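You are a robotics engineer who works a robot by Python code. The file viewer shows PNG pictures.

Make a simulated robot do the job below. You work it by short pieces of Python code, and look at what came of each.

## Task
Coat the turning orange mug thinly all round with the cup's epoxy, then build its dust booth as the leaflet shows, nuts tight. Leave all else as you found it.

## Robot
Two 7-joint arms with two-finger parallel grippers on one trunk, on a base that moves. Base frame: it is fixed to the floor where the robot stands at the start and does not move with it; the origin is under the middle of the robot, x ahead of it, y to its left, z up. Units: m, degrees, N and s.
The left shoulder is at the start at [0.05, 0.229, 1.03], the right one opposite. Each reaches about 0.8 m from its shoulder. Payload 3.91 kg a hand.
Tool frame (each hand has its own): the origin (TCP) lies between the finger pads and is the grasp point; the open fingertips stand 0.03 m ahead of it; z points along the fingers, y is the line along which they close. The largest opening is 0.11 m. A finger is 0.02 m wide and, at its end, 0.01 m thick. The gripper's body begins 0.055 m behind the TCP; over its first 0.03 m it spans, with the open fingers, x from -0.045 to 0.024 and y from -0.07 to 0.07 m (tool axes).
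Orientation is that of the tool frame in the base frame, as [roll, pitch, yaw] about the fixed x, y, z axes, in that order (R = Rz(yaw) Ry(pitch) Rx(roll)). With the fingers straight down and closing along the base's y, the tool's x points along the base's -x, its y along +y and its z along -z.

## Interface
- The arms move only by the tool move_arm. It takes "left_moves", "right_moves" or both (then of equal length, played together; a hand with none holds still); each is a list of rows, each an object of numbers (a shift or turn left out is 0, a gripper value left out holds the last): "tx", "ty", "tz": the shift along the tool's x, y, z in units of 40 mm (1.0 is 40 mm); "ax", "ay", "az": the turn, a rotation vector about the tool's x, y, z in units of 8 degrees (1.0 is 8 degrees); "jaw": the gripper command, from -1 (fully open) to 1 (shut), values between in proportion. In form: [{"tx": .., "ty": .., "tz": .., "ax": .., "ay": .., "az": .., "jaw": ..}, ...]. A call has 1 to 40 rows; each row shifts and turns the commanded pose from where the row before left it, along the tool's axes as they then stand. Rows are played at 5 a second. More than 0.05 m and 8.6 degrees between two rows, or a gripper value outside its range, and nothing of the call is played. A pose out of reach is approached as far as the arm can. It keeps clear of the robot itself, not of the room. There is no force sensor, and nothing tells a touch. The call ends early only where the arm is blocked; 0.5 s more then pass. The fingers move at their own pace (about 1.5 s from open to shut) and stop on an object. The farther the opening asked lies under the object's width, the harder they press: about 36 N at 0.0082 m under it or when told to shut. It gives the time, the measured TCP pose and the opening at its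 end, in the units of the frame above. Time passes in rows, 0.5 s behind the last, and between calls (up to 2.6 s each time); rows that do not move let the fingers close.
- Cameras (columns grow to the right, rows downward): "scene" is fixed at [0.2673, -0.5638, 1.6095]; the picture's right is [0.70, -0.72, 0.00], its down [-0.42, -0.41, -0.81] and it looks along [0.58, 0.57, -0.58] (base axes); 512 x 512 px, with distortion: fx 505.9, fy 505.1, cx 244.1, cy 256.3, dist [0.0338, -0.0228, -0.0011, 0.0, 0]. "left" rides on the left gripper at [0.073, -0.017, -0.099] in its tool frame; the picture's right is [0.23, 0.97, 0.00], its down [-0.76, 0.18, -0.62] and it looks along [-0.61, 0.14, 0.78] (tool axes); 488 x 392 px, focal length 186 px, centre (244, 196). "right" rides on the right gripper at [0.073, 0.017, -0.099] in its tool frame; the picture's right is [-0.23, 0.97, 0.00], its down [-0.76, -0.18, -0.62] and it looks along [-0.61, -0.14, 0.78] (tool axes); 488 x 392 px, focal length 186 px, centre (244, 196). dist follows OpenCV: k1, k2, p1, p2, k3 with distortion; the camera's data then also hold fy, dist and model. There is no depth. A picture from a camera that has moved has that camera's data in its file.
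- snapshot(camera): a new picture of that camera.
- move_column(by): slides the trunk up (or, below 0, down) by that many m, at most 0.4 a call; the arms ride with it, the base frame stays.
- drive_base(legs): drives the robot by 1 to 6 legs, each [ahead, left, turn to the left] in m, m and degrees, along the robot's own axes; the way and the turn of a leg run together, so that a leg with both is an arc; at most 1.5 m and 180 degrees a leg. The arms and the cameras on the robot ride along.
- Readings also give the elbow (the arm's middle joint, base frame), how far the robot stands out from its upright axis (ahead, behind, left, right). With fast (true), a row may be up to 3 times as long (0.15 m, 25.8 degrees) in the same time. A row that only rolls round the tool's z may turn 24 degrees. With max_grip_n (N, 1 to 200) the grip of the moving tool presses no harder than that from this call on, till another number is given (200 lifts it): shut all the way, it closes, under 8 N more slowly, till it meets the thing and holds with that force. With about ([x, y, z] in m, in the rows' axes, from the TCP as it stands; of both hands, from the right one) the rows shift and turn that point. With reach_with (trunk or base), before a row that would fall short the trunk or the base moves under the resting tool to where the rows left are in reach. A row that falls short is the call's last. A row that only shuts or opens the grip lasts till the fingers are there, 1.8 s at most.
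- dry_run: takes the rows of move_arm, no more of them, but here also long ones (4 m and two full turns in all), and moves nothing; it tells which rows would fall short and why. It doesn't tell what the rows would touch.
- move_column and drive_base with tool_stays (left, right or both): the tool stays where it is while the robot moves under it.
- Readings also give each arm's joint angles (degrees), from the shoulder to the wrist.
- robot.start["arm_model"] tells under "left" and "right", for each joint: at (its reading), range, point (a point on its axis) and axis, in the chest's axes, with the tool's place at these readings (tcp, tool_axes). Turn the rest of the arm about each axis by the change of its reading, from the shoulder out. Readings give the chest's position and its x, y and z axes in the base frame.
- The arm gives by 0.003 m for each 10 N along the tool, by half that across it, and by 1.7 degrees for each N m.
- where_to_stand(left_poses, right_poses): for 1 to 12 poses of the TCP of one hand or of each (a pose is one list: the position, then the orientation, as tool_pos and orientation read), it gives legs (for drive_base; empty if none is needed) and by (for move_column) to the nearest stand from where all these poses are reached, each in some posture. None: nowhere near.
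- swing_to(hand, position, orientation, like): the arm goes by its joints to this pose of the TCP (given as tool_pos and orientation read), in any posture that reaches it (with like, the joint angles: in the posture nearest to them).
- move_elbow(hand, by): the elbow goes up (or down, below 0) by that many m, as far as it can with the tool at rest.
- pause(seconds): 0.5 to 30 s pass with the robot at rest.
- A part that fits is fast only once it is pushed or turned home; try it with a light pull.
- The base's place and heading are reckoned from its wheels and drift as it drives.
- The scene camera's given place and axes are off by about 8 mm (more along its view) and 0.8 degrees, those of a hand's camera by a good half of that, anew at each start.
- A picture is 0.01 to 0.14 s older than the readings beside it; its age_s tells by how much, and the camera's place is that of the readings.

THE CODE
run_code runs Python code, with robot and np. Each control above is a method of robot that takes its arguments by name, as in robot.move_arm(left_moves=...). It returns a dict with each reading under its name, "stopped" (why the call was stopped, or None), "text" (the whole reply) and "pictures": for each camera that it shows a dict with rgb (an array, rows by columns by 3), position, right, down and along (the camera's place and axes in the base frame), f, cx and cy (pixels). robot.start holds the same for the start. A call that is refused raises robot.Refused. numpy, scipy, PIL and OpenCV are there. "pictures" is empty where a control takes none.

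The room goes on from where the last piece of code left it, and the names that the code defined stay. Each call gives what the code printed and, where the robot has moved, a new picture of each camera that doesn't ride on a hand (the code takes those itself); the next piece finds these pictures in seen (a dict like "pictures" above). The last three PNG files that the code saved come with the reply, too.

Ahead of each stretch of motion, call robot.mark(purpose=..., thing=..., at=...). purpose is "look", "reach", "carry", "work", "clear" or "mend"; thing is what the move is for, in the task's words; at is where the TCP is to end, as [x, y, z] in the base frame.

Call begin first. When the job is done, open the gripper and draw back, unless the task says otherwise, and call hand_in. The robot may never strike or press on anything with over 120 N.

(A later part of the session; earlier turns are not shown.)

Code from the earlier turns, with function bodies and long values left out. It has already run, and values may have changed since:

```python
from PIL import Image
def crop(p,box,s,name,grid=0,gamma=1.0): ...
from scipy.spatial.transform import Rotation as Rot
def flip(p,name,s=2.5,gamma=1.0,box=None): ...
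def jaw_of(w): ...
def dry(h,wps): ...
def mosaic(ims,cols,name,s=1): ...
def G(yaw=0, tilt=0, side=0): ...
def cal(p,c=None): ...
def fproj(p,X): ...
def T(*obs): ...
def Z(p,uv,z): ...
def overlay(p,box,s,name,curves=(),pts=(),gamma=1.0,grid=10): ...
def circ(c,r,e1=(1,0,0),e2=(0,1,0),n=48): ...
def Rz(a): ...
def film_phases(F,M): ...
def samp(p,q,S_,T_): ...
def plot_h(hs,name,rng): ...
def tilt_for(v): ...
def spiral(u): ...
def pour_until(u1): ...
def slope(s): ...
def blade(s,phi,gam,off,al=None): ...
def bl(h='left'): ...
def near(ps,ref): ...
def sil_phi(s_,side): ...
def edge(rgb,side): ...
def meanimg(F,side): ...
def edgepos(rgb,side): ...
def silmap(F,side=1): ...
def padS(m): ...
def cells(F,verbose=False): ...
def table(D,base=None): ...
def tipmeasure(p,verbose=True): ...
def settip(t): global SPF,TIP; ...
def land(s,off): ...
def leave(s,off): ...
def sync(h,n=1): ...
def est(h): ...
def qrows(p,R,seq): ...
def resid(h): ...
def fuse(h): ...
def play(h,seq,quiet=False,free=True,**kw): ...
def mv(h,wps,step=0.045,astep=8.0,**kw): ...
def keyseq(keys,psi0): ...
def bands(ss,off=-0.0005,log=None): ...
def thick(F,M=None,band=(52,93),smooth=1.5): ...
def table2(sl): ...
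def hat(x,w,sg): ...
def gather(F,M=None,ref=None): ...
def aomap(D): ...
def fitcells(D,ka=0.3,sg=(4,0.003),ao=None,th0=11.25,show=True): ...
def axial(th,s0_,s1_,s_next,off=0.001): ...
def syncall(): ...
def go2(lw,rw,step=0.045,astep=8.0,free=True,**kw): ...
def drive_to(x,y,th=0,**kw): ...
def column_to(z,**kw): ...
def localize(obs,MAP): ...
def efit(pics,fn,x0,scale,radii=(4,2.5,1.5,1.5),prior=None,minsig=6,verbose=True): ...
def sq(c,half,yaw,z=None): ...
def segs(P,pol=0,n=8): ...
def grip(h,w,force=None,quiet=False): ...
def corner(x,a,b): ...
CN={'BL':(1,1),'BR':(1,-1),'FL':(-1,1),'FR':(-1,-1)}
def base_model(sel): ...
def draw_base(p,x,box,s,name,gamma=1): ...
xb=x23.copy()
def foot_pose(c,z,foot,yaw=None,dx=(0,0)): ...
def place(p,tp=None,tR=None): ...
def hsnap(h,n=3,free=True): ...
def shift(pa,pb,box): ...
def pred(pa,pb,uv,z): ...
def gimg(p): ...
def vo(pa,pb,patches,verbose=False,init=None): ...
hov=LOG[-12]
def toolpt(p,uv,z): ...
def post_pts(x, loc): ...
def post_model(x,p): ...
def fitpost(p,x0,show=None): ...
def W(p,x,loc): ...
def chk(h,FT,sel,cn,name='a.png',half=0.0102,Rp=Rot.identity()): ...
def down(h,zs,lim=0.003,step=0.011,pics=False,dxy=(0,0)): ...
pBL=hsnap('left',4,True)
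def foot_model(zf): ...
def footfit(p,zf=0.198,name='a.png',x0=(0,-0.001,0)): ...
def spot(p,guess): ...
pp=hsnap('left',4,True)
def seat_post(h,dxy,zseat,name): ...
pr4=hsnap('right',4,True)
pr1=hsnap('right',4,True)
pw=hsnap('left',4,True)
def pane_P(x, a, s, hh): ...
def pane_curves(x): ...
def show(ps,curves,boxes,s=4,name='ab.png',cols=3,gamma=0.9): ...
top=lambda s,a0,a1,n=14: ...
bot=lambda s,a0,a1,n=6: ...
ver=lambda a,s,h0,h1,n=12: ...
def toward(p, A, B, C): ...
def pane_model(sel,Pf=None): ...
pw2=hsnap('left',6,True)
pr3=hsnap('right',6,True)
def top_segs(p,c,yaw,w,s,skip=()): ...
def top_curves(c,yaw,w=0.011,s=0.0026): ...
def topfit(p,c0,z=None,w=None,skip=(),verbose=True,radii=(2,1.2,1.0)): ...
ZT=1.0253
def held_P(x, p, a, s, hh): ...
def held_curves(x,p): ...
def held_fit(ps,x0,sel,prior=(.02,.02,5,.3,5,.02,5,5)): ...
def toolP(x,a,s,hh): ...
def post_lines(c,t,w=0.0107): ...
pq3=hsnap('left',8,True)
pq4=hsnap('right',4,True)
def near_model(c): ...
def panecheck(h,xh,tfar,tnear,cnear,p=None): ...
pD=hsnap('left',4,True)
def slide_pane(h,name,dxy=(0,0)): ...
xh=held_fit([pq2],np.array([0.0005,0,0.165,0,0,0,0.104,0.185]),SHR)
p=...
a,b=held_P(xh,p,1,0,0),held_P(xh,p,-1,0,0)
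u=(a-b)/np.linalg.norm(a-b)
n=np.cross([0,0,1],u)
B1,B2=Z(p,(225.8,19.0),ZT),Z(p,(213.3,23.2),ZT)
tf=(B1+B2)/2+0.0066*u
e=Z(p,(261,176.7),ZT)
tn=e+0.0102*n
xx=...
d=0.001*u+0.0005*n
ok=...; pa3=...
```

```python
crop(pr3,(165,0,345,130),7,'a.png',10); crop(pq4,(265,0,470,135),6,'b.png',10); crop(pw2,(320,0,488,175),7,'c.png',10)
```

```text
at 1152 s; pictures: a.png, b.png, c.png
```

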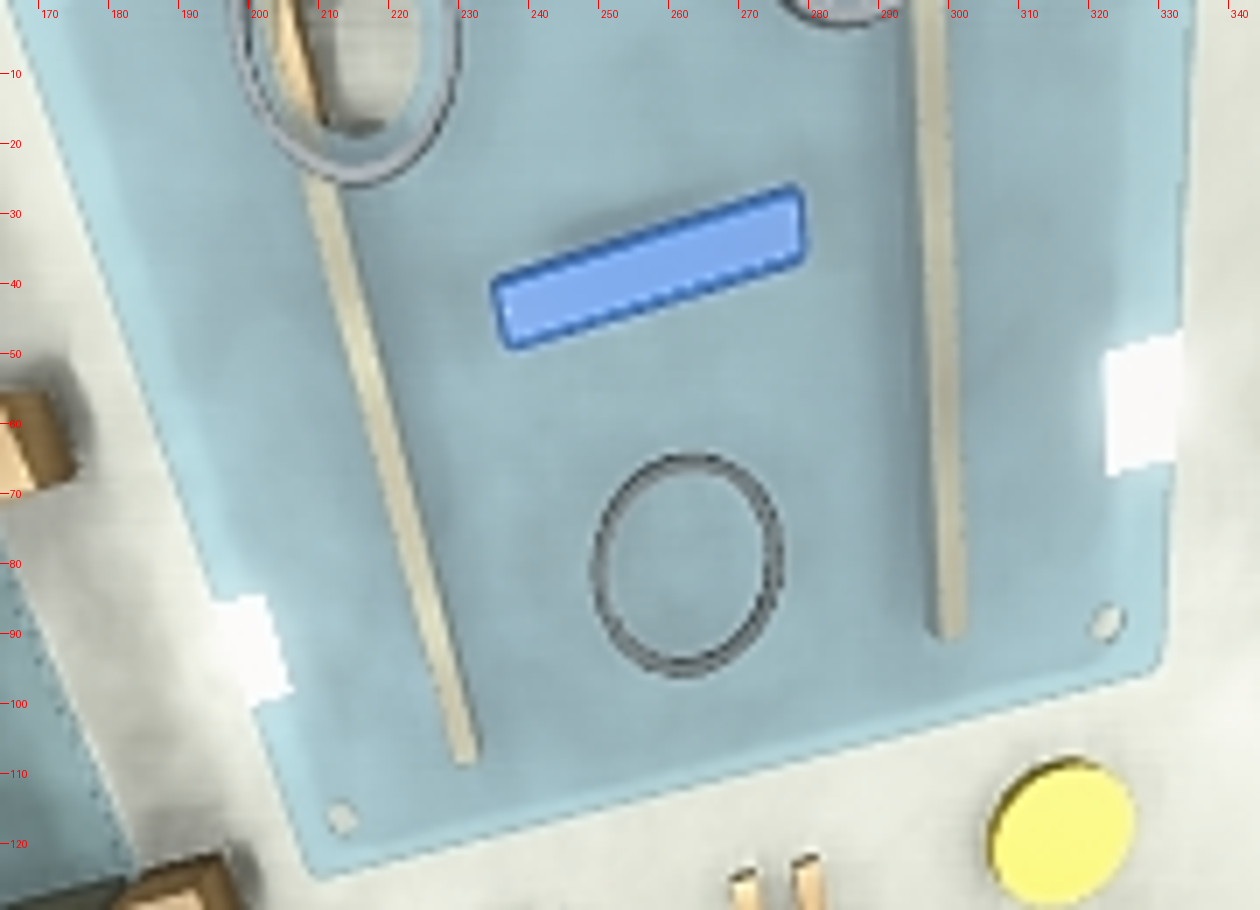

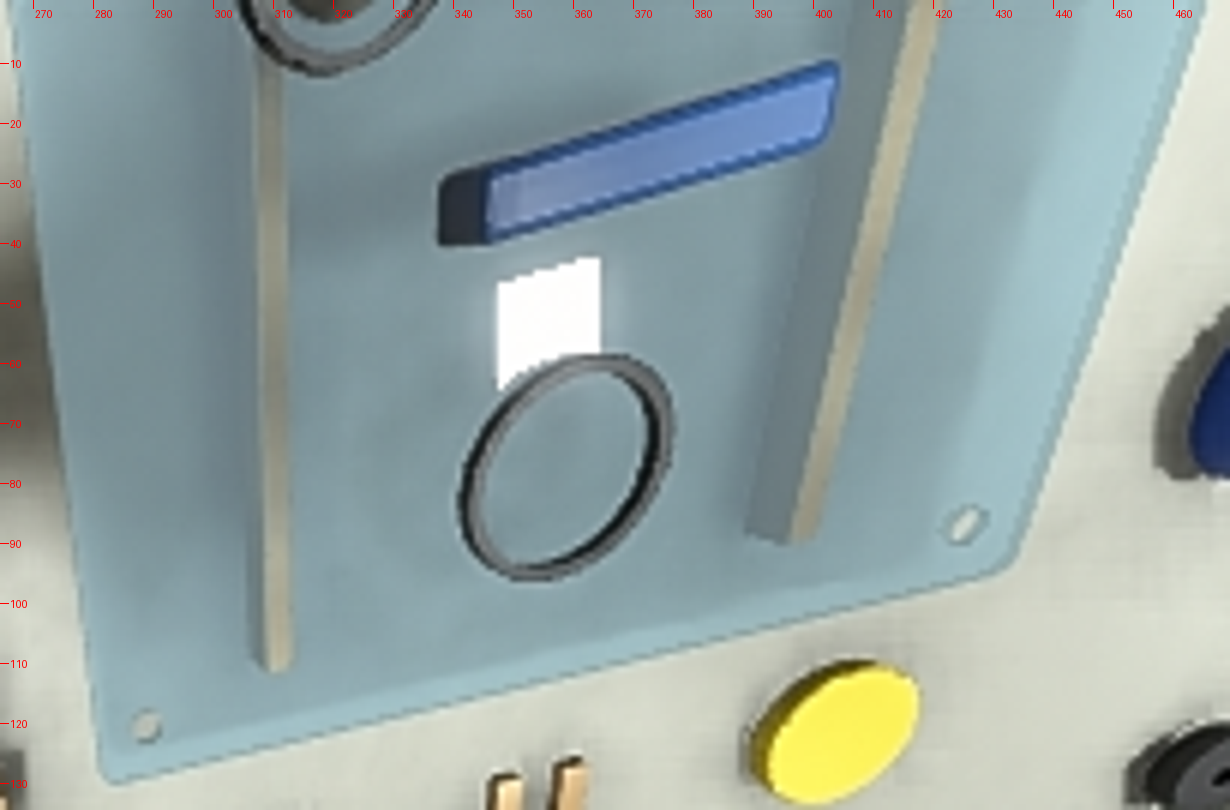

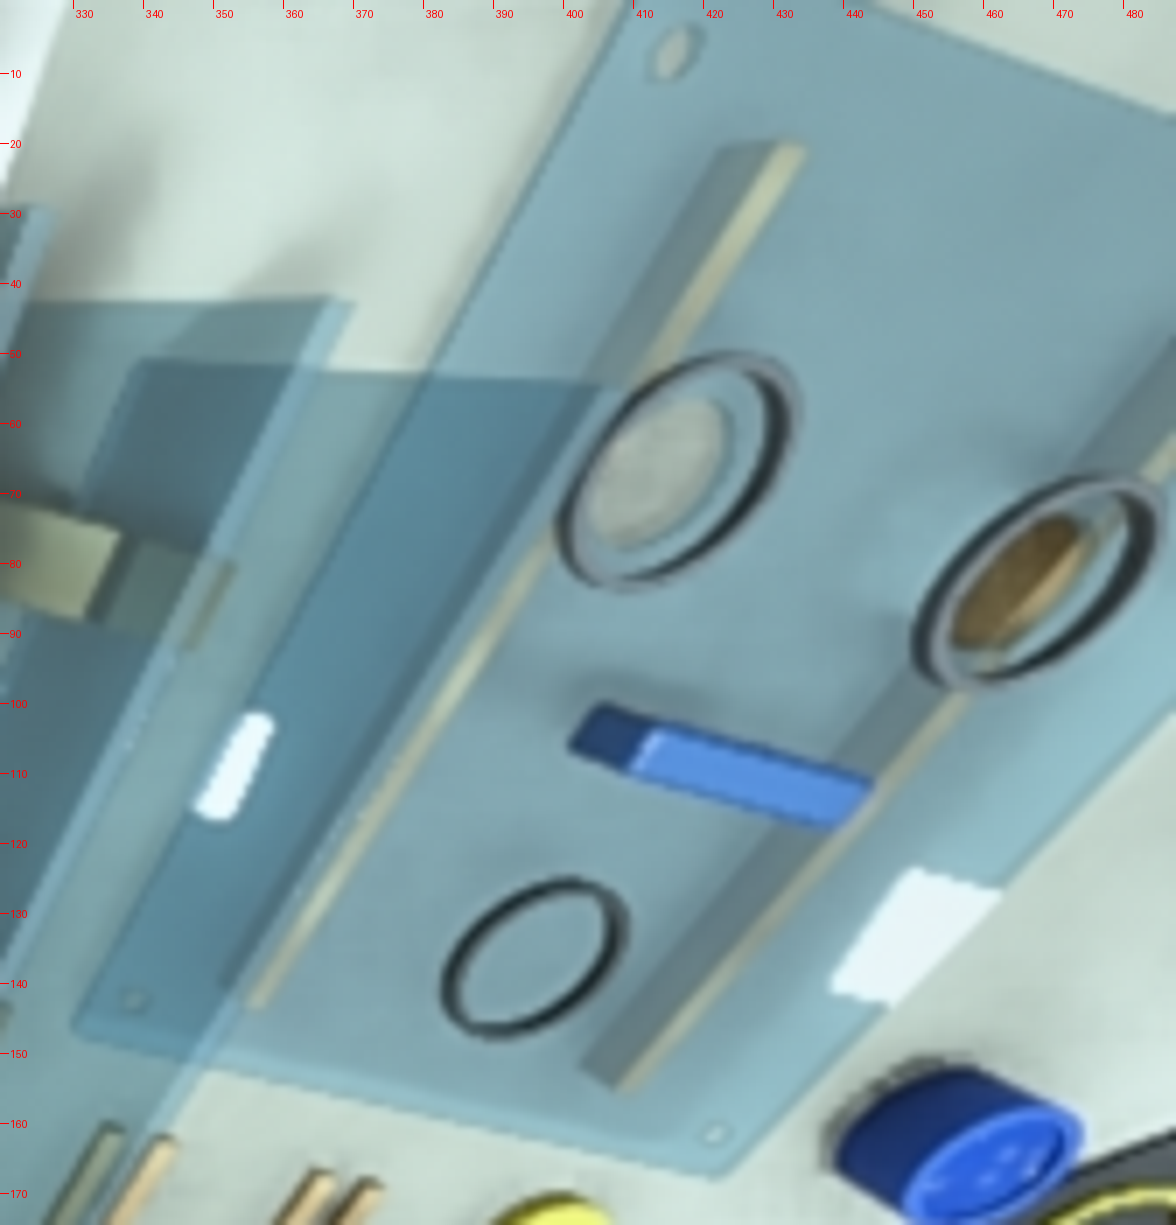

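```python
def TT(nm,*o):
    X,e=T(*o); print(nm,X,np.round(np.abs(e).max(),1)); return X
hFL=TT('hole FL',(pr3,(213.4,116.4)),(pq4,(288.8,120.4)),(pw2,(338.7,142.4)))
hFR=TT('hole FR',(pr3,(322.6,88.3)),(pq4,(425.3,86.8)),(pw2,(421.4,161.3)))
print(np.linalg.norm(hFL-hFR), Z(pw2,(415.6,7.1),hFL[2]))
rg=TT('ring',(pr3,(262.6,80.4)),(pq4,(359.5,77.2)),(pw2,(396.3,136.3)))
t1=TT('tab top FL',(pr3,(237.2,49.4)),(pq4,(345.2,40)),(pw2,(409.4,109.6)))
t2=TT('tab top BL',(pr3,(234.7,39.5)),(pq4,(345.5,27.3)),(pw2,(413.5,103.2)))
t3=TT('tab top FR',(pr3,(279.5,37)),(pq4,(401.5,23)),(pw2,(438.5,118)))
t4=TT('tab top BR',(pr3,(279,25.7)),(pq4,(404.3,9.5)),(pw2,(444.5,111)))
tc=(t1+t2+t3+t4)/4; print(tc,np.linalg.norm(t1-t2),np.linalg.norm(t3-t4),np.linalg.norm(t1-t3))
vL=TT('vent L',(pr3,(213.8,3.5)),(pw2,(416.6,66.7)),(pw,(436.5,69)))
print('vent R',Z(pw2,(468,82.5),vL[2]))
TT('pad1',(pr3,(316.3,118.8)),(pq4,(404.7,121.8)))
```

```text
hole FL [ 0.9035 -0.5367  0.8208] 0.3
hole FR [ 0.9245 -0.7572  0.8196] 1.0
0.22142767817206654 [ 1.1236 -0.5161  0.8208]
ring [ 0.9551 -0.6431  0.8276] 0.9
tab top FL [ 1.0055 -0.604   0.8506] 0.5
tab top BL [ 1.0176 -0.6021  0.8503] 0.5
tab top FR [ 1.0117 -0.6716  0.8489] 0.8
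tab top BR [ 1.0245 -0.6711  0.8482] 0.4
[ 1.0148 -0.6372  0.8495] 0.012191563846952741 0.01291884002308372 0.06790949922001047
vent L [ 1.0648 -0.5769  0.8271] 1.1
vent R [ 1.0759 -0.6868  0.8271]
pad1 [ 0.866  -0.7532  0.8117] 0.2
at 1152 s; pictures: none, as the robot has not moved
```

```python
ims=[]
for q,c in [(pD,(216,76)),(pq3,(206,164)),(pBL,(183,32)),(hov,(174,30)),(pr4,(284,101)),(pr4,(326,116)),(pq4,(296,183)),(pq4,(466,127))]:
    b=(c[0]-18,c[1]-18,c[0]+18,c[1]+18); crop(q,b,10,'t.png',4,0.6); ims.append(np.array(Image.open('t.png')))
mosaic(ims,4,'ab.png')
TT('ledge corner',(pD,(185.5,69.5)),(pq3,(186.5,190.5)))
TT('ledge right end',(pa3,(416.5,183.5)),(pp,(431,72)))
TT('plank corner',(pD,(293.5,123.5)),(pBL,(143.5,151.5)))
TT('turner foot',(pD,(279.5,75.5)),(pBL,(196,114)))
TT('motor corner',(pD,(286.5,152)),(pBL,(106,147)))
print(Z(pD,(127,93.5),0.803),Z(pD,(250,123),0.803),Z(pD,(263,128.5),0.803),'table edge',Z(pD,(187,129),0.8),Z(pD,(260,144),0.8))
```

```text
ledge corner [1.0781 0.1308 0.9734] 0.1
ledge right end [ 1.1172 -0.3075  0.9738] 1.8
plank corner [0.9209 0.1477 0.9637] 0.9
turner foot [0.9389 0.1094 0.8094] 0.2
motor corner [0.912  0.1927 0.9654] 0.4
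[1.2288 0.2399 0.803 ] [0.9624 0.215  0.803 ] [0.9292 0.2173 0.803 ] table edge [1.0992 0.2764 0.8   ] [0.9212 0.2562 0.8   ]
at 1152 s; pictures: t.png, ab.png
```

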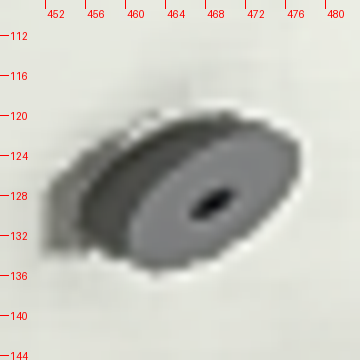

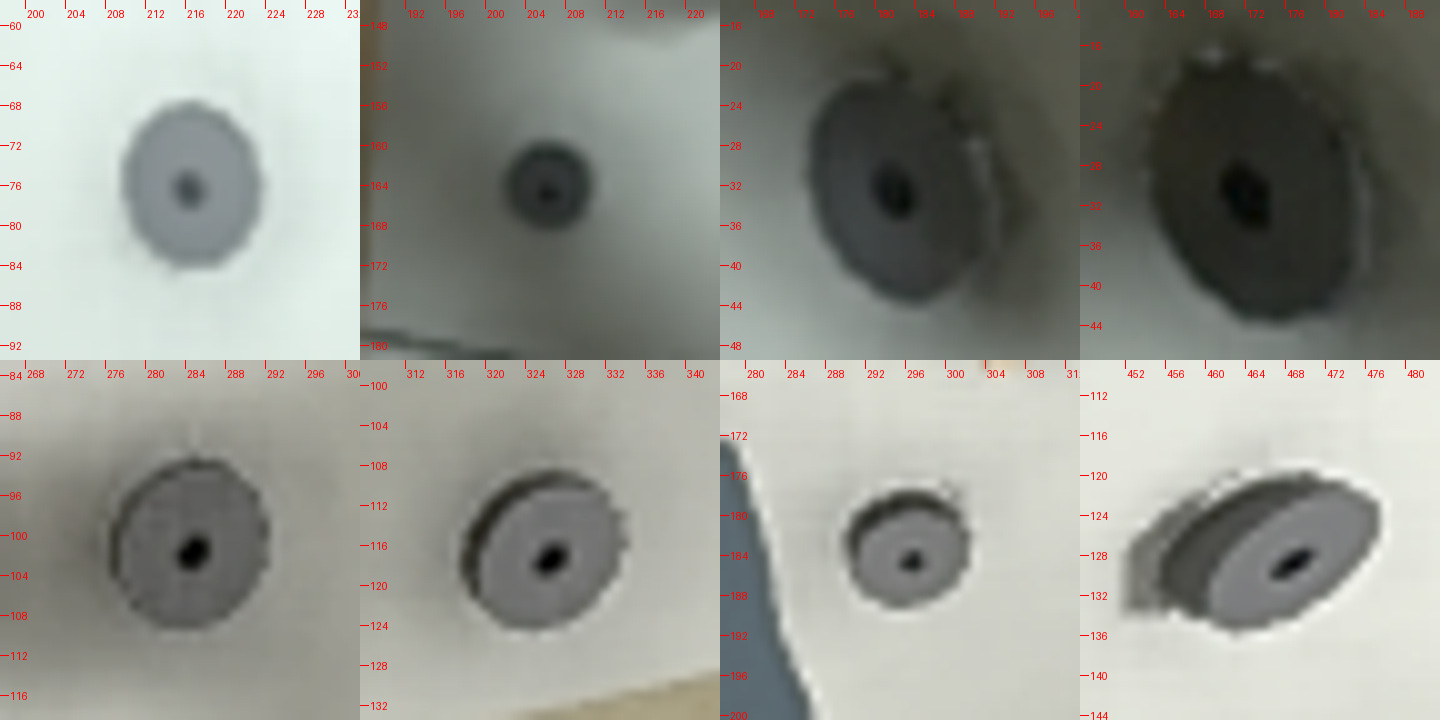

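```python
nD=TT('nut D',(pD,(216.3,76.3)),(pq3,(206.3,164.8)),(pBL,(182,32.8)),(hov,(172,31)))
print('D dia',np.linalg.norm(Z(pD,(209.5,76),nD[2])-Z(pD,(223.5,76),nD[2])))
nB=TT('nut B',(pr4,(284.8,101.7)),(pq4,(296.6,184.5)),(pr1,(365.2,119.2)))
nA=TT('nut A',(pr4,(326.4,117.4)),(pq4,(330,193.3)),(pr1,(397.6,131.6)))
nC=TT('nut C',(pq4,(468.6,128.8)),(pr3,(372.3,124.7)))
print('C height',Z(pq4,(455.5,131),0.80),Z(pq4,(460.3,132),nC[2]))
studs={'FL':np.array([0.7765,0.0036,1.042]),'FR':np.array([0.7976,-0.2155,1.042]),'BL':np.array([0.9956,0.0236,1.042]),'BR':np.array([1.0163,-0.1952,1.042])}
def fake(h,tp,tR):
    q=dict(pD if h=='left' else pq4); return cal(place(q,tp,tR))
for h,tp,tR in [('right',(0.8875,-0.0965,1.085),G(95.3,0)),('right',(0.8875,-0.0965,1.085),G(-84.7,0)),('left',(0.93,0.14,1.15),G(95,0)),('left',(0.99,0.16,1.14),G(0,0)),('left',(0.97,0.16,1.14),G(35,0))]:
    print(h,tp,{k:fproj(fake(h,tp,tR),v)[0].round().tolist() for k,v in studs.items()})
```

```text
nut D [1.0543 0.1493 0.812 ] 1.0
D dia 0.027443513393653165
nut B [ 0.7527 -0.5572  0.8138] 0.9
nut A [ 0.7142 -0.6371  0.813 ] 0.6
nut C [ 0.8379 -0.8731  0.8176] 0.2
C height [ 0.8276 -0.87    0.8   ] [ 0.8332 -0.861   0.8176]
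right (0.8875, -0.0965, 1.085) {'FL': [21.0, 33.0], 'FR': [185.0, 254.0], 'BL': [458.0, -130.0], 'BR': [367.0, 227.0]}
right (0.8875, -0.0965, 1.085) {'FL': [350.0, 229.0], 'FR': [410.0, -114.0], 'BL': [172.0, 255.0], 'BR': [-4.0, 41.0]}
left (0.93, 0.14, 1.15) {'FL': [115.0, 190.0], 'FR': [136.0, 270.0], 'BL': [263.0, 215.0], 'BR': [236.0, 281.0]}
left (0.99, 0.16, 1.14) {'FL': [300.0, 260.0], 'FR': [406.0, 269.0], 'BL': [360.0, 157.0], 'BR': [522.0, 178.0]}
left (0.97, 0.16, 1.14) {'FL': [226.0, 261.0], 'FR': [296.0, 295.0], 'BL': [326.0, 196.0], 'BR': [391.0, 258.0]}
at 1152 s; pictures: none, as the robot has not moved
```

```python
robot.mark(purpose='reach',thing='roof by its blue tab',at=[1.0148,-0.6372,0.8555])
RW=[((0.90,-0.32,1.13),None,jaw_of(0.032)),((1.0,-0.59,1.0),None),((1.0148,-0.6372,0.93),G(95.4,0))]
LW=[((0.975,0.17,1.15),G(10,0)),((0.955,0.16,1.135),G(100,-18),jaw_of(0.045))]
dry('right',RW); dry('left',LW)
go2(LW,RW)
pt=hsnap('right',6,True); pl=hsnap('left',4,True); flip(pt,'a.png'); flip(pl,'b.png')
```

```text
every row is in reach
every row is in reach
t=1157.3 left at [0.955 0.16  1.135] res mm [-0.7 -0.2  0.4] deg [-0.   0.1  0.4] open 0.0448 q [100.9, 66.4, -93.1, 76.9, -70.4, 91.4, 111.4]
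t=1157.3 right at [ 1.0148 -0.6372  0.93  ] res mm [-0.9  1.2 -1.1] deg [-0.2  0.2 -0.1] open 0.0316 q [86.0, 48.1, -109.1, 66.0, -83.5, 69.0, -77.4]
at 1159 s; pictures: scene, a.png, b.png
```

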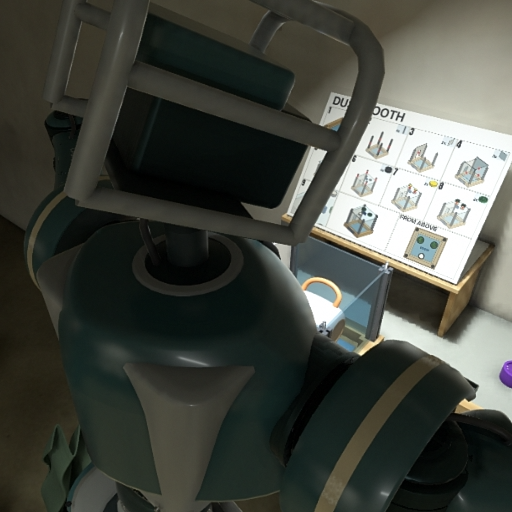

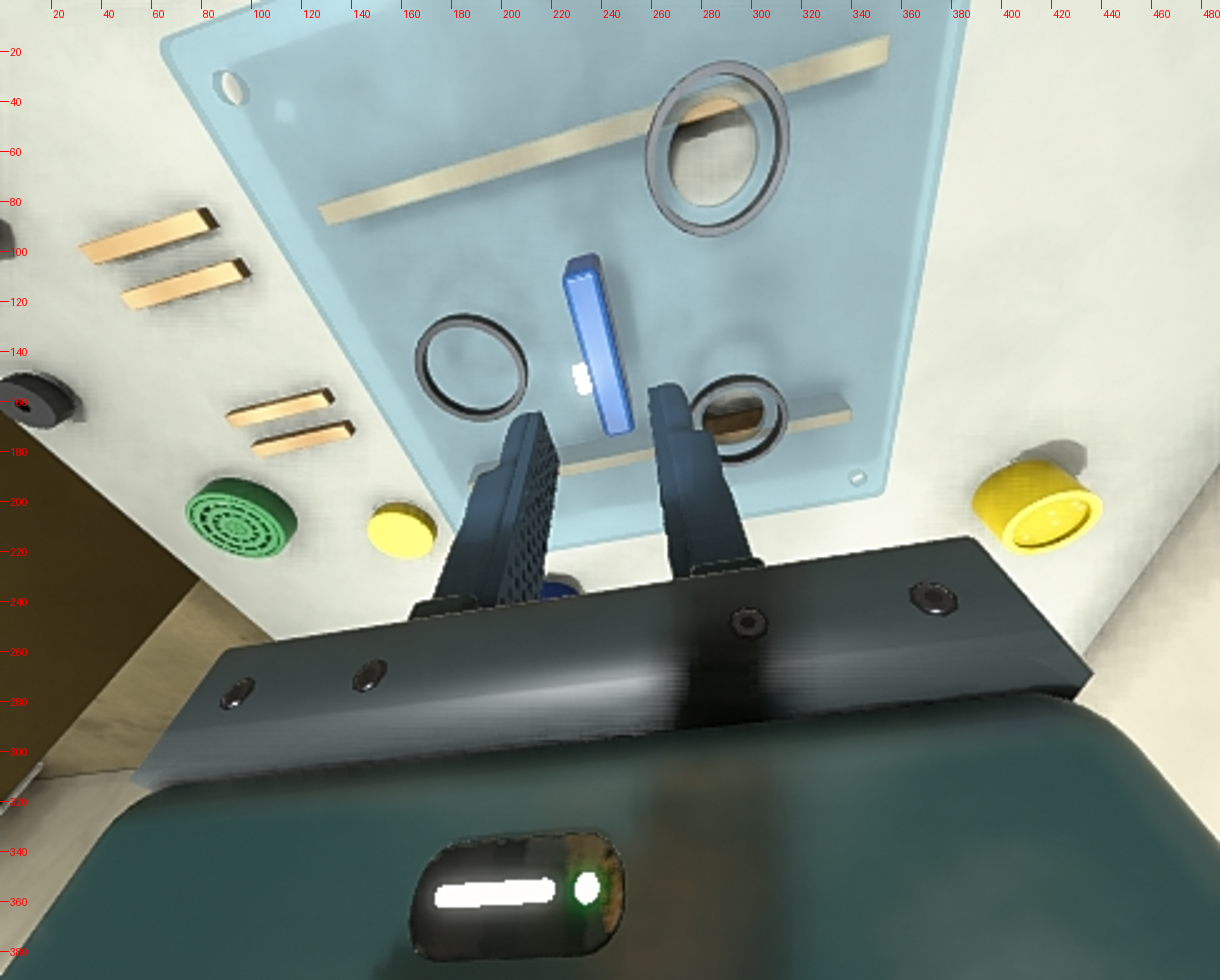

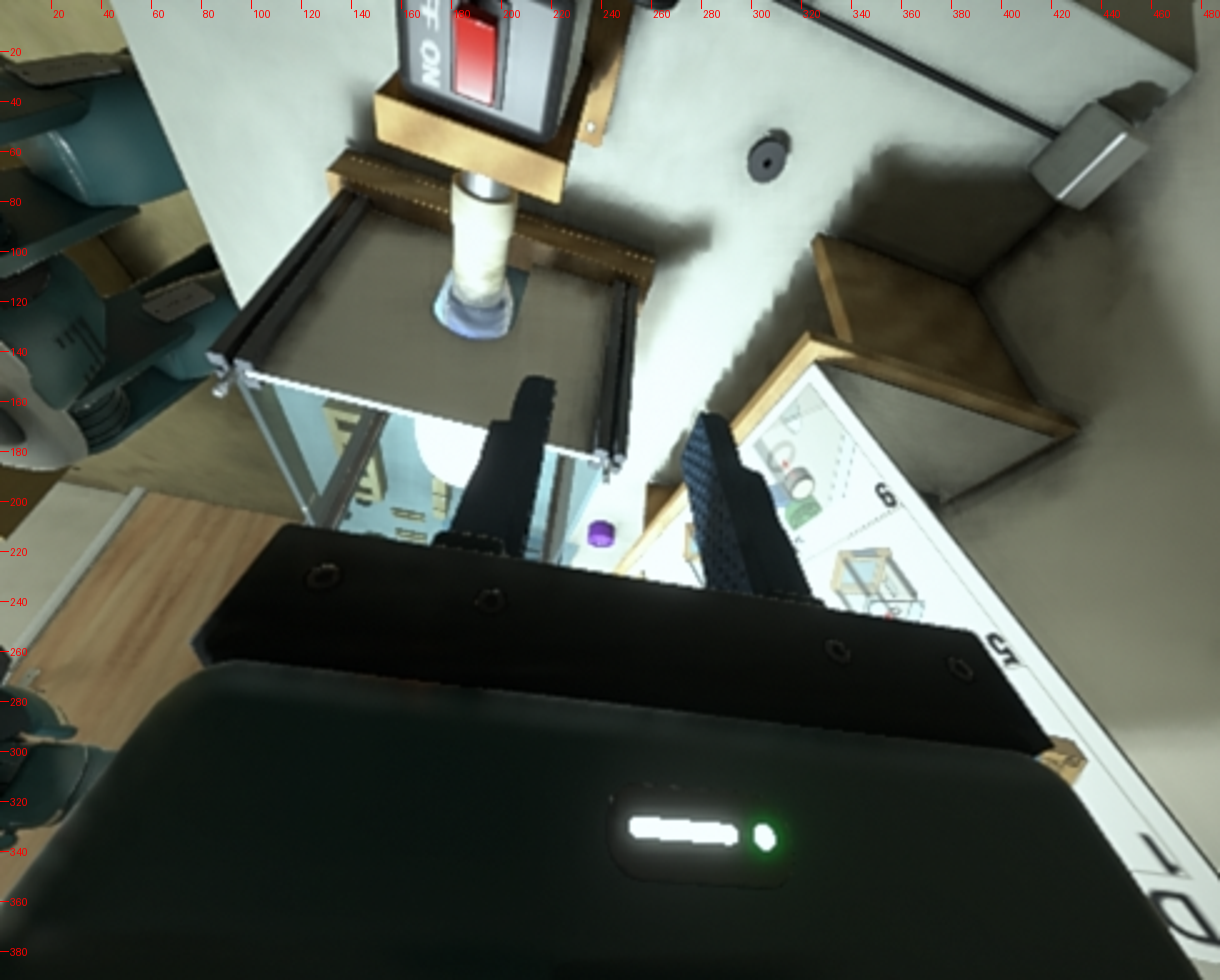

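```python
RG=dict(half=0.1225,hr=0.004,ringx=-0.069,ringr=0.0235,ringz=0.006,ventx=0.046,venty=0.055,ventr=0.025,ventz=0.006,tabx=-0.009,tabt=0.006,tabl=0.034,tabz=0.028)
def roofP(x,l): return np.array([x[0],x[1],x[3]])+Rz(x[2]).apply(l)
def roof_curves(Pf,g=RG):
    C=[Pf(sq([0,0,0],g['half'],0))]+[Pf(circ([a*0.11,b*0.11,0],g['hr'],n=16)) for a,b in CN.values()]
    C+=[Pf(circ([g['ringx'],0,g['ringz']],g['ringr']))]+[Pf(circ([g['ventx'],s*g['venty'],g['ventz']],g['ventr'])) for s in(1,-1)]
    C+=[Pf(np.array([[g['tabx']+a*g['tabt'],b*g['tabl'],g['tabz']] for a,b in((1,1),(-1,1),(-1,-1),(1,-1),(1,1))]))]
    return C
xr=np.array([1.0235,-0.6366,5.4,0.822])
overlay(pt,(55,0,395,225),4.5,'a.png',roof_curves(lambda l: roofP(xr,l)),grid=20)
crop(pt,(150,115,330,195),8,'b.png',10)
crop(pt,(55,5,125,55),14,'c.png',5)
```

```text
at 1159 s; pictures: a.png, b.png, c.png
```

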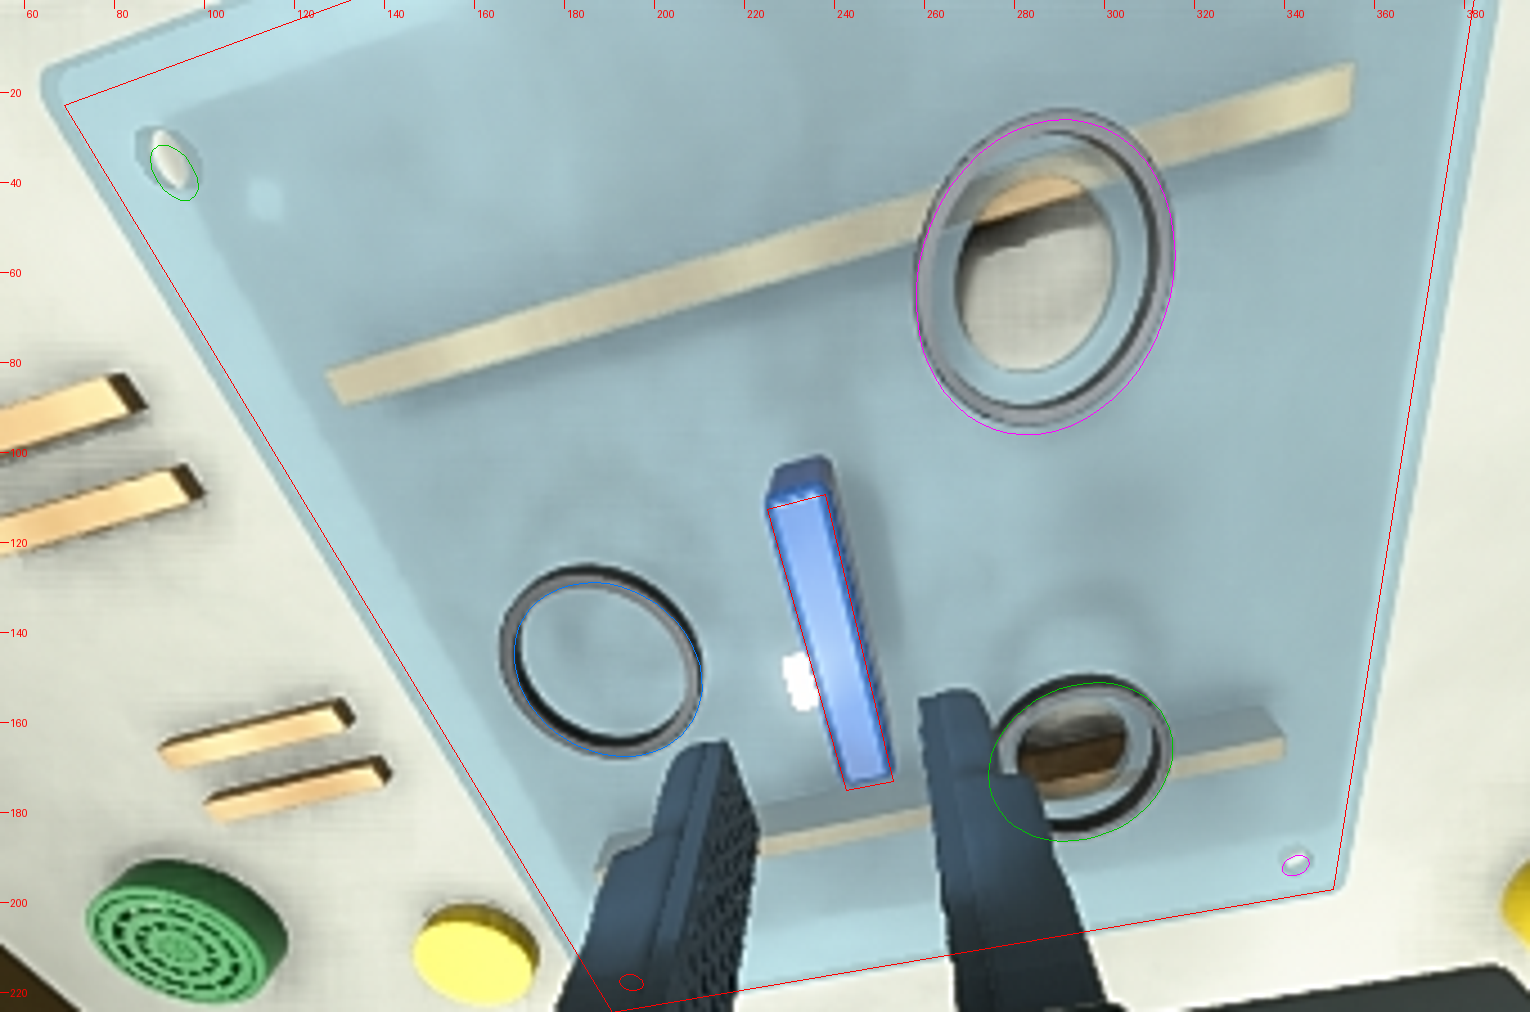

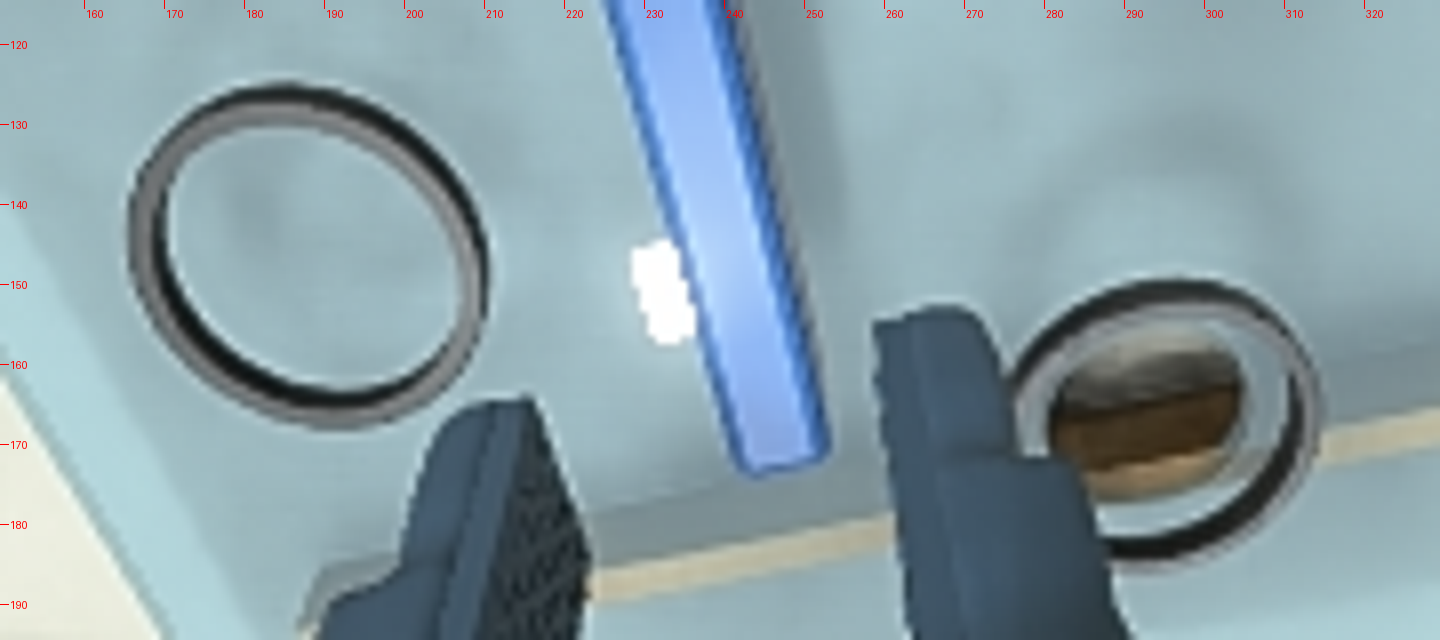

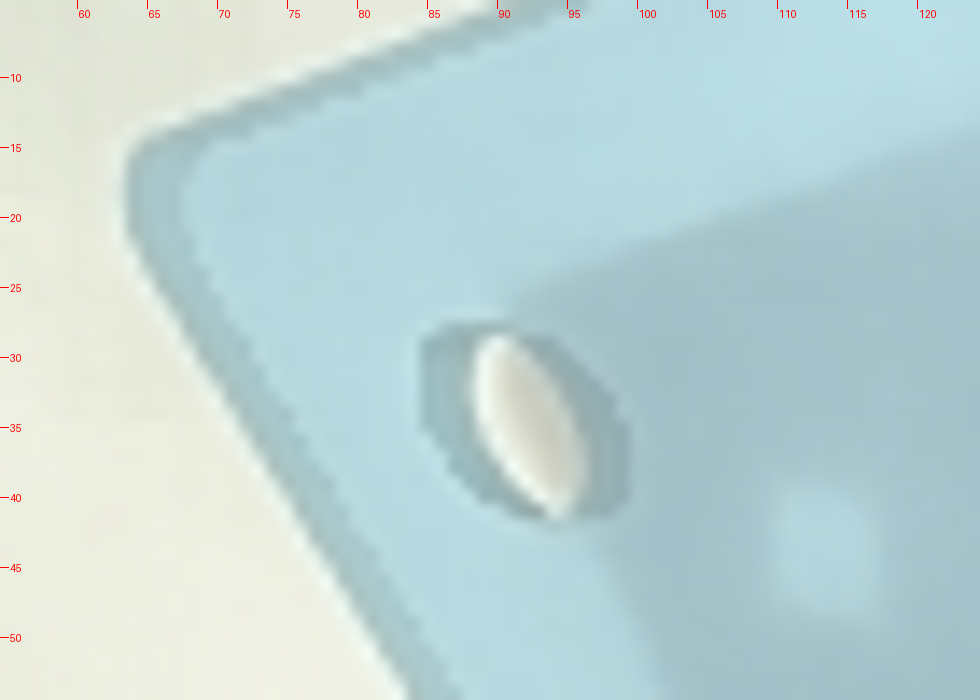

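```python
for z in(0.818,0.820,0.822):
    A,B=Z(pt,(92,34.4),z),Z(pt,(342.3,191),z); print(z,(A+B)/2,np.linalg.norm(A-B),np.degrees(np.arctan2(*(B-A)[[1,0]]))+45)
A,B=Z(pt,(92,34.4),0.820),Z(pt,(342.3,191),0.820); c=(A+B)/2; yw=np.degrees(np.arctan2(*(B-A)[[1,0]]))+45
tb=(Z(pt,(231,110),0.8495)+Z(pt,(247.2,172.6),0.8495))/2; print('tab',tb,Rz(-yw).apply(tb-c))
tgt=np.r_[c[:2],0.8555]+Rz(yw).apply([Rz(-yw).apply(tb-c)[0],0,0]); print(tgt)
r=mv('right',[(tgt+[0,0,0.03],G(yw+90,0)),(tgt,None,None,0.015)])
pt1=hsnap('right',4,True); flip(pt1,'b.png')
```

```text
0.818 [ 1.0234 -0.636   0.818 ] 0.3168312540310578 5.214047419009489
0.82 [ 1.0235 -0.6353  0.82  ] 0.31381761337376984 5.214047419009525
0.822 [ 1.0235 -0.6346  0.822 ] 0.3108039727164815 5.214047419009503
tab [ 1.0142 -0.6361  0.8495] [-0.0093  0.      0.0295]
[ 1.0142 -0.6362  0.8555]
t=1163.1 right at [ 1.0142 -0.6362  0.8555] res mm [-0.2  1.2  0.5] deg [ 0.  -0.2  0.1] open 0.0316 q [77.8, 42.9, -110.8, 57.1, -81.4, 60.6, -81.0]
at 1164 s; pictures: scene, b.png
```

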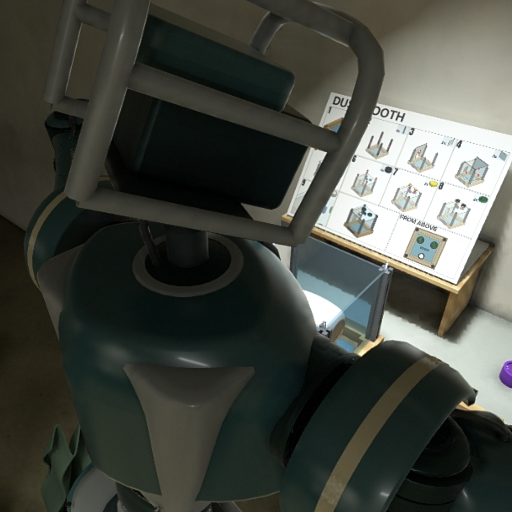

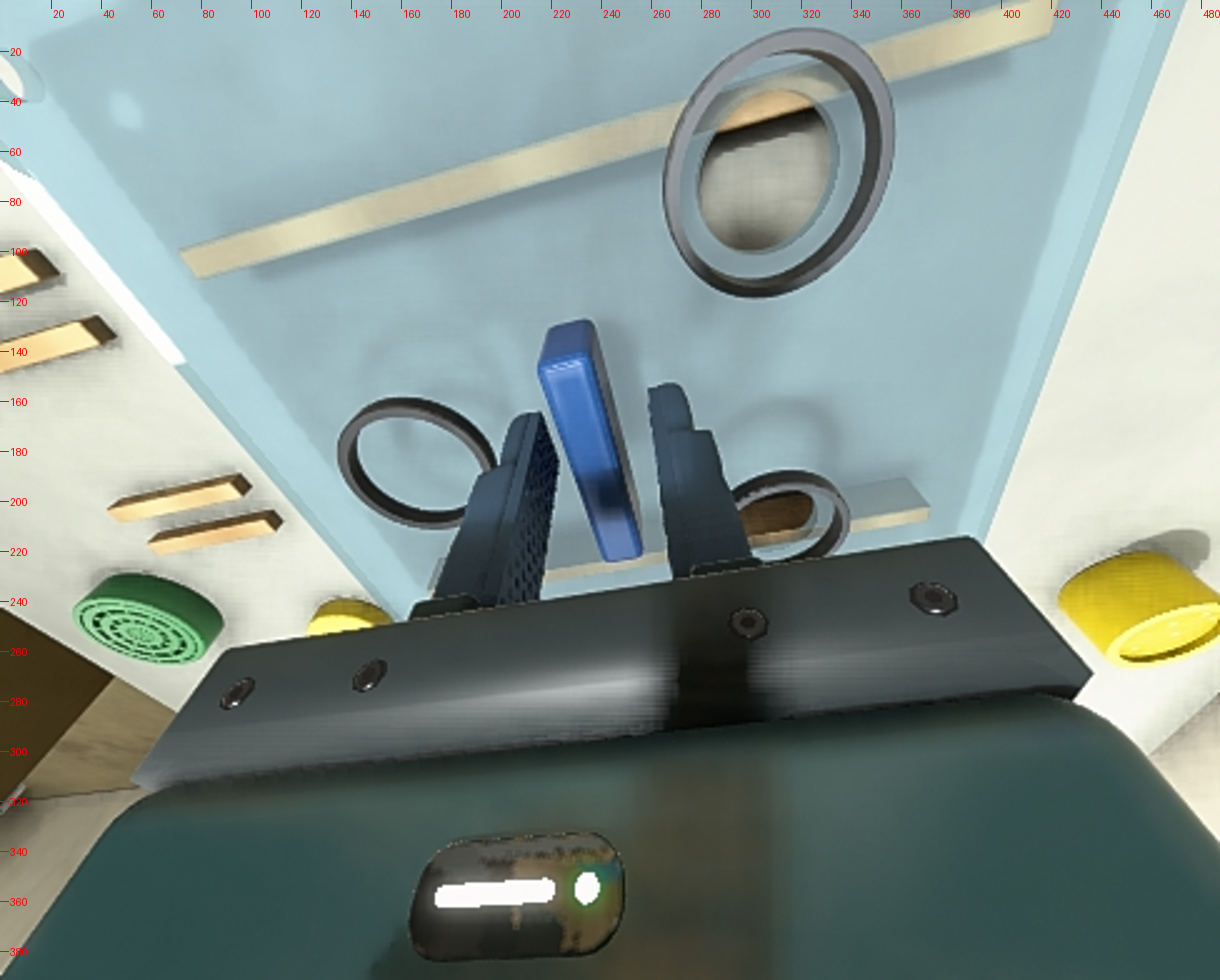

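```python
grip('right',None)
pt2=hsnap('right',4,True)
robot.mark(purpose='carry',thing='roof onto the four studs',at=[0.887,-0.097,1.062])
p0,R0=est('right')
r=mv('right',[(p0+[0,0,0.02],None,None,0.01),(p0+[-0.01,0.005,0.14],None)])
pt3=hsnap('right',6,True)
for nm,b in [('vent',(262,8,360,120)),('ring',(130,155,180,212)),('hole',(0,8,22,44)),('tab',(212,124,245,150))]: print(nm,shift(pt1,pt2,b),shift(pt1,pt3,b))
flip(pt3,'b.png')
```

```text
t=1167.4 right grip open 0.0136 res mm [-0.4 -0.8  0.5] deg [-0.1 -0.1  0.1]
t=1169.7 right at [ 1.0041 -0.631   0.9956] res mm [-2.3  0.5 -1.1] deg [-0.1 -0.1  0.1] open 0.0136 q [95.0, 52.6, -110.5, 75.1, -82.8, 74.8, -73.5]
vent (array([ 1.45, -0.58], dtype=float32), 0.96) (array([ 1.59, -0.78], dtype=float32), 0.724)
ring (array([ 0.83, -0.38], dtype=float32), 0.979) (array([ 0.75, -0.28], dtype=float32), 0.894)
hole (array([ 1.24, -0.72], dtype=float32), 0.875) (array([-0.5 , -3.82], dtype=float32), 0.28)
tab (array([ 1.06, -0.43], dtype=float32), 0.911) (array([ 0.66, -0.19], dtype=float32), 0.918)
at 1171 s; pictures: scene, b.png
```

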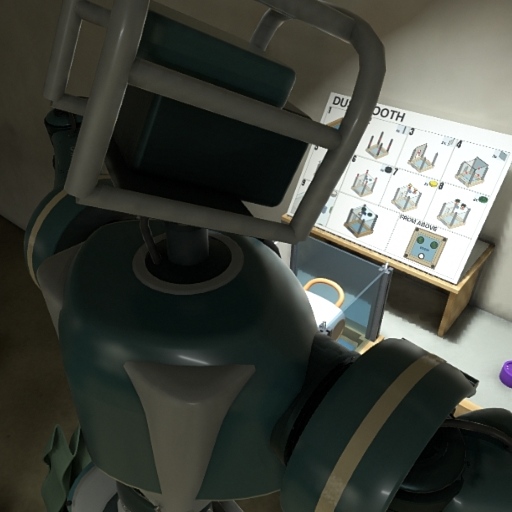

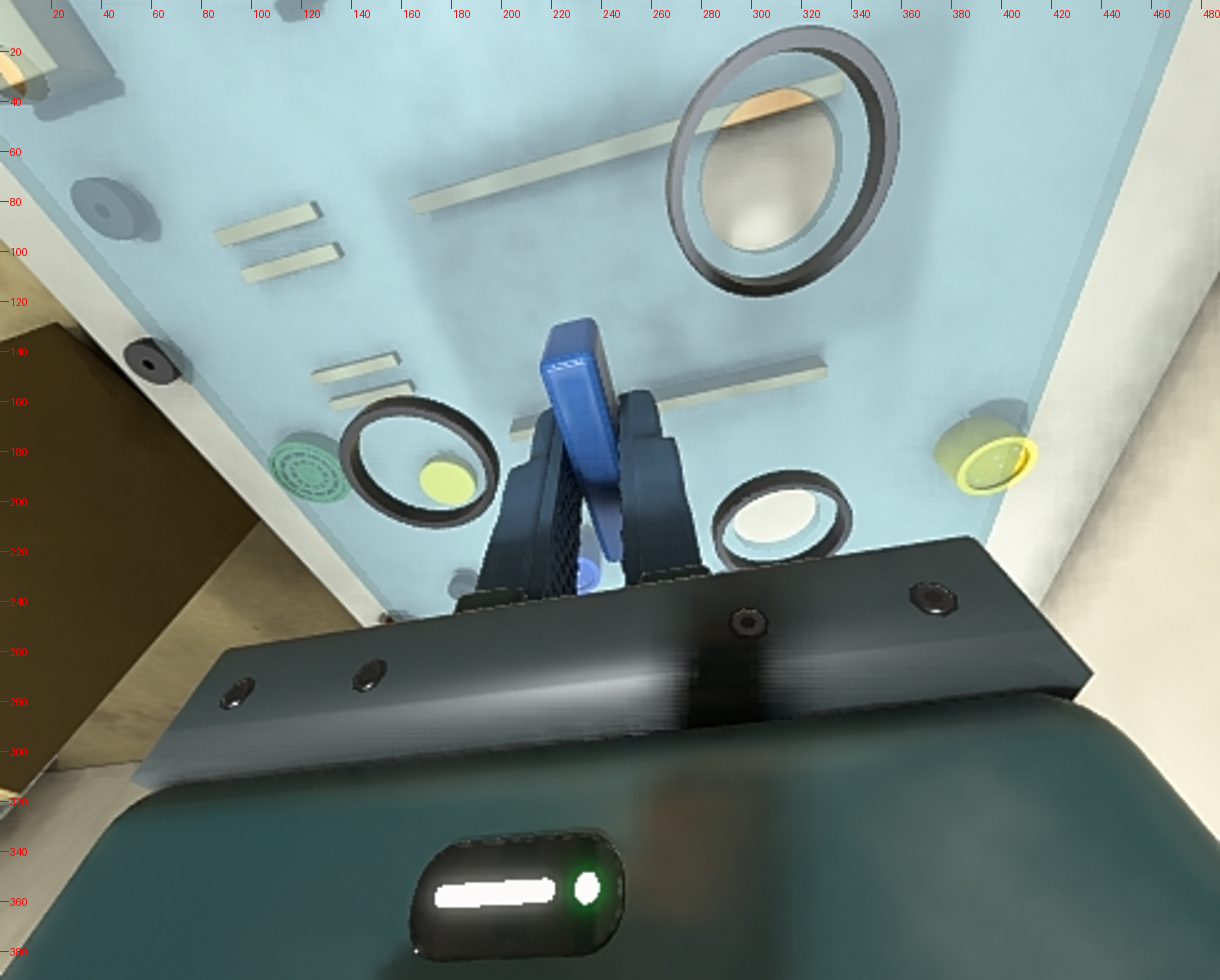

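```python
def ringfit(p,c0,r0,z,pol=None,radii=(3,1.5,1.0)):
    f=lambda x,p:[circ([x[0],x[1],z],x[2],n=40)]
    return efit([p],f,[c0[0],c0[1],r0],[1e-3]*3,radii=radii,verbose=False)
xr=np.array([1.0235,-0.6347,5.21,0.8237])
def roof_fit_model(Pf):
    def fn(x,p):
        P=lambda l:Pf(x,p,l); g=x[4:]
        return [P(circ([g[0],0,0.006],g[1],n=32))]+[P(circ([g[2],s*g[3],0.006],g[4],n=32)) for s in(1,-1)]+[P(circ([g[2],g[3],-0.002],g[5],n=32))]
    return fn
x0=np.r_[xr,-0.069,0.025,0.046,0.055,0.025,0.016]
xg=efit([pt],roof_fit_model(lambda x,p,l:roofP(x,l)),x0,[1e-3,1e-3,.2]+[1e-3]*7,radii=(2,1.2,1),prior=[20,20,20,20,.02,.02,.02,.5,.02,.02])
def inhand(x,p,l):  # x: roof top centre in tool x,y ; yaw ; z
    return p['tp']+p['tR'].apply(np.array([x[0],x[1],x[3]])+(Rot.from_euler('z',-x[2],degrees=True)*R_RT).apply(l))
R_RT=G(90,0).inv()
x0=np.r_[0.0008,0.0098,0,0.0320,xg[4:]]
xi=efit([pt3],roof_fit_model(inhand),x0,[1e-3,1e-3,.2]+[1e-3]*7,radii=(3,2,1.2,1),prior=[.02,.02,.05,.05]+[20]*6)
RG.update(half=0.125,hr=0.0045,ringx=xg[4],ringr=xg[5],ventx=xg[6],venty=xg[7],ventr=xg[8],tabx=-0.0093,tabz=0.026,tabt=0.007)
overlay(pt,(55,0,395,225),4,'a.png',roof_curves(lambda l: roofP(xg,l)),grid=20)
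overlay(pt3,(0,0,488,260),3,'b.png',roof_curves(lambda l: inhand(xi,pt3,l)),grid=20)
```

```text
efit [ 1.0235 -0.6347  5.2102  0.8237 -0.0695  0.0256  0.0452  0.0549  0.025
  0.0153] n 131 med|r| 0.25
efit [ 0.0009  0.0092 -0.1386  0.0314 -0.0695  0.0256  0.0452  0.0549  0.025
  0.0153] n 131 med|r| 0.52
at 1171 s; pictures: a.png, b.png
```

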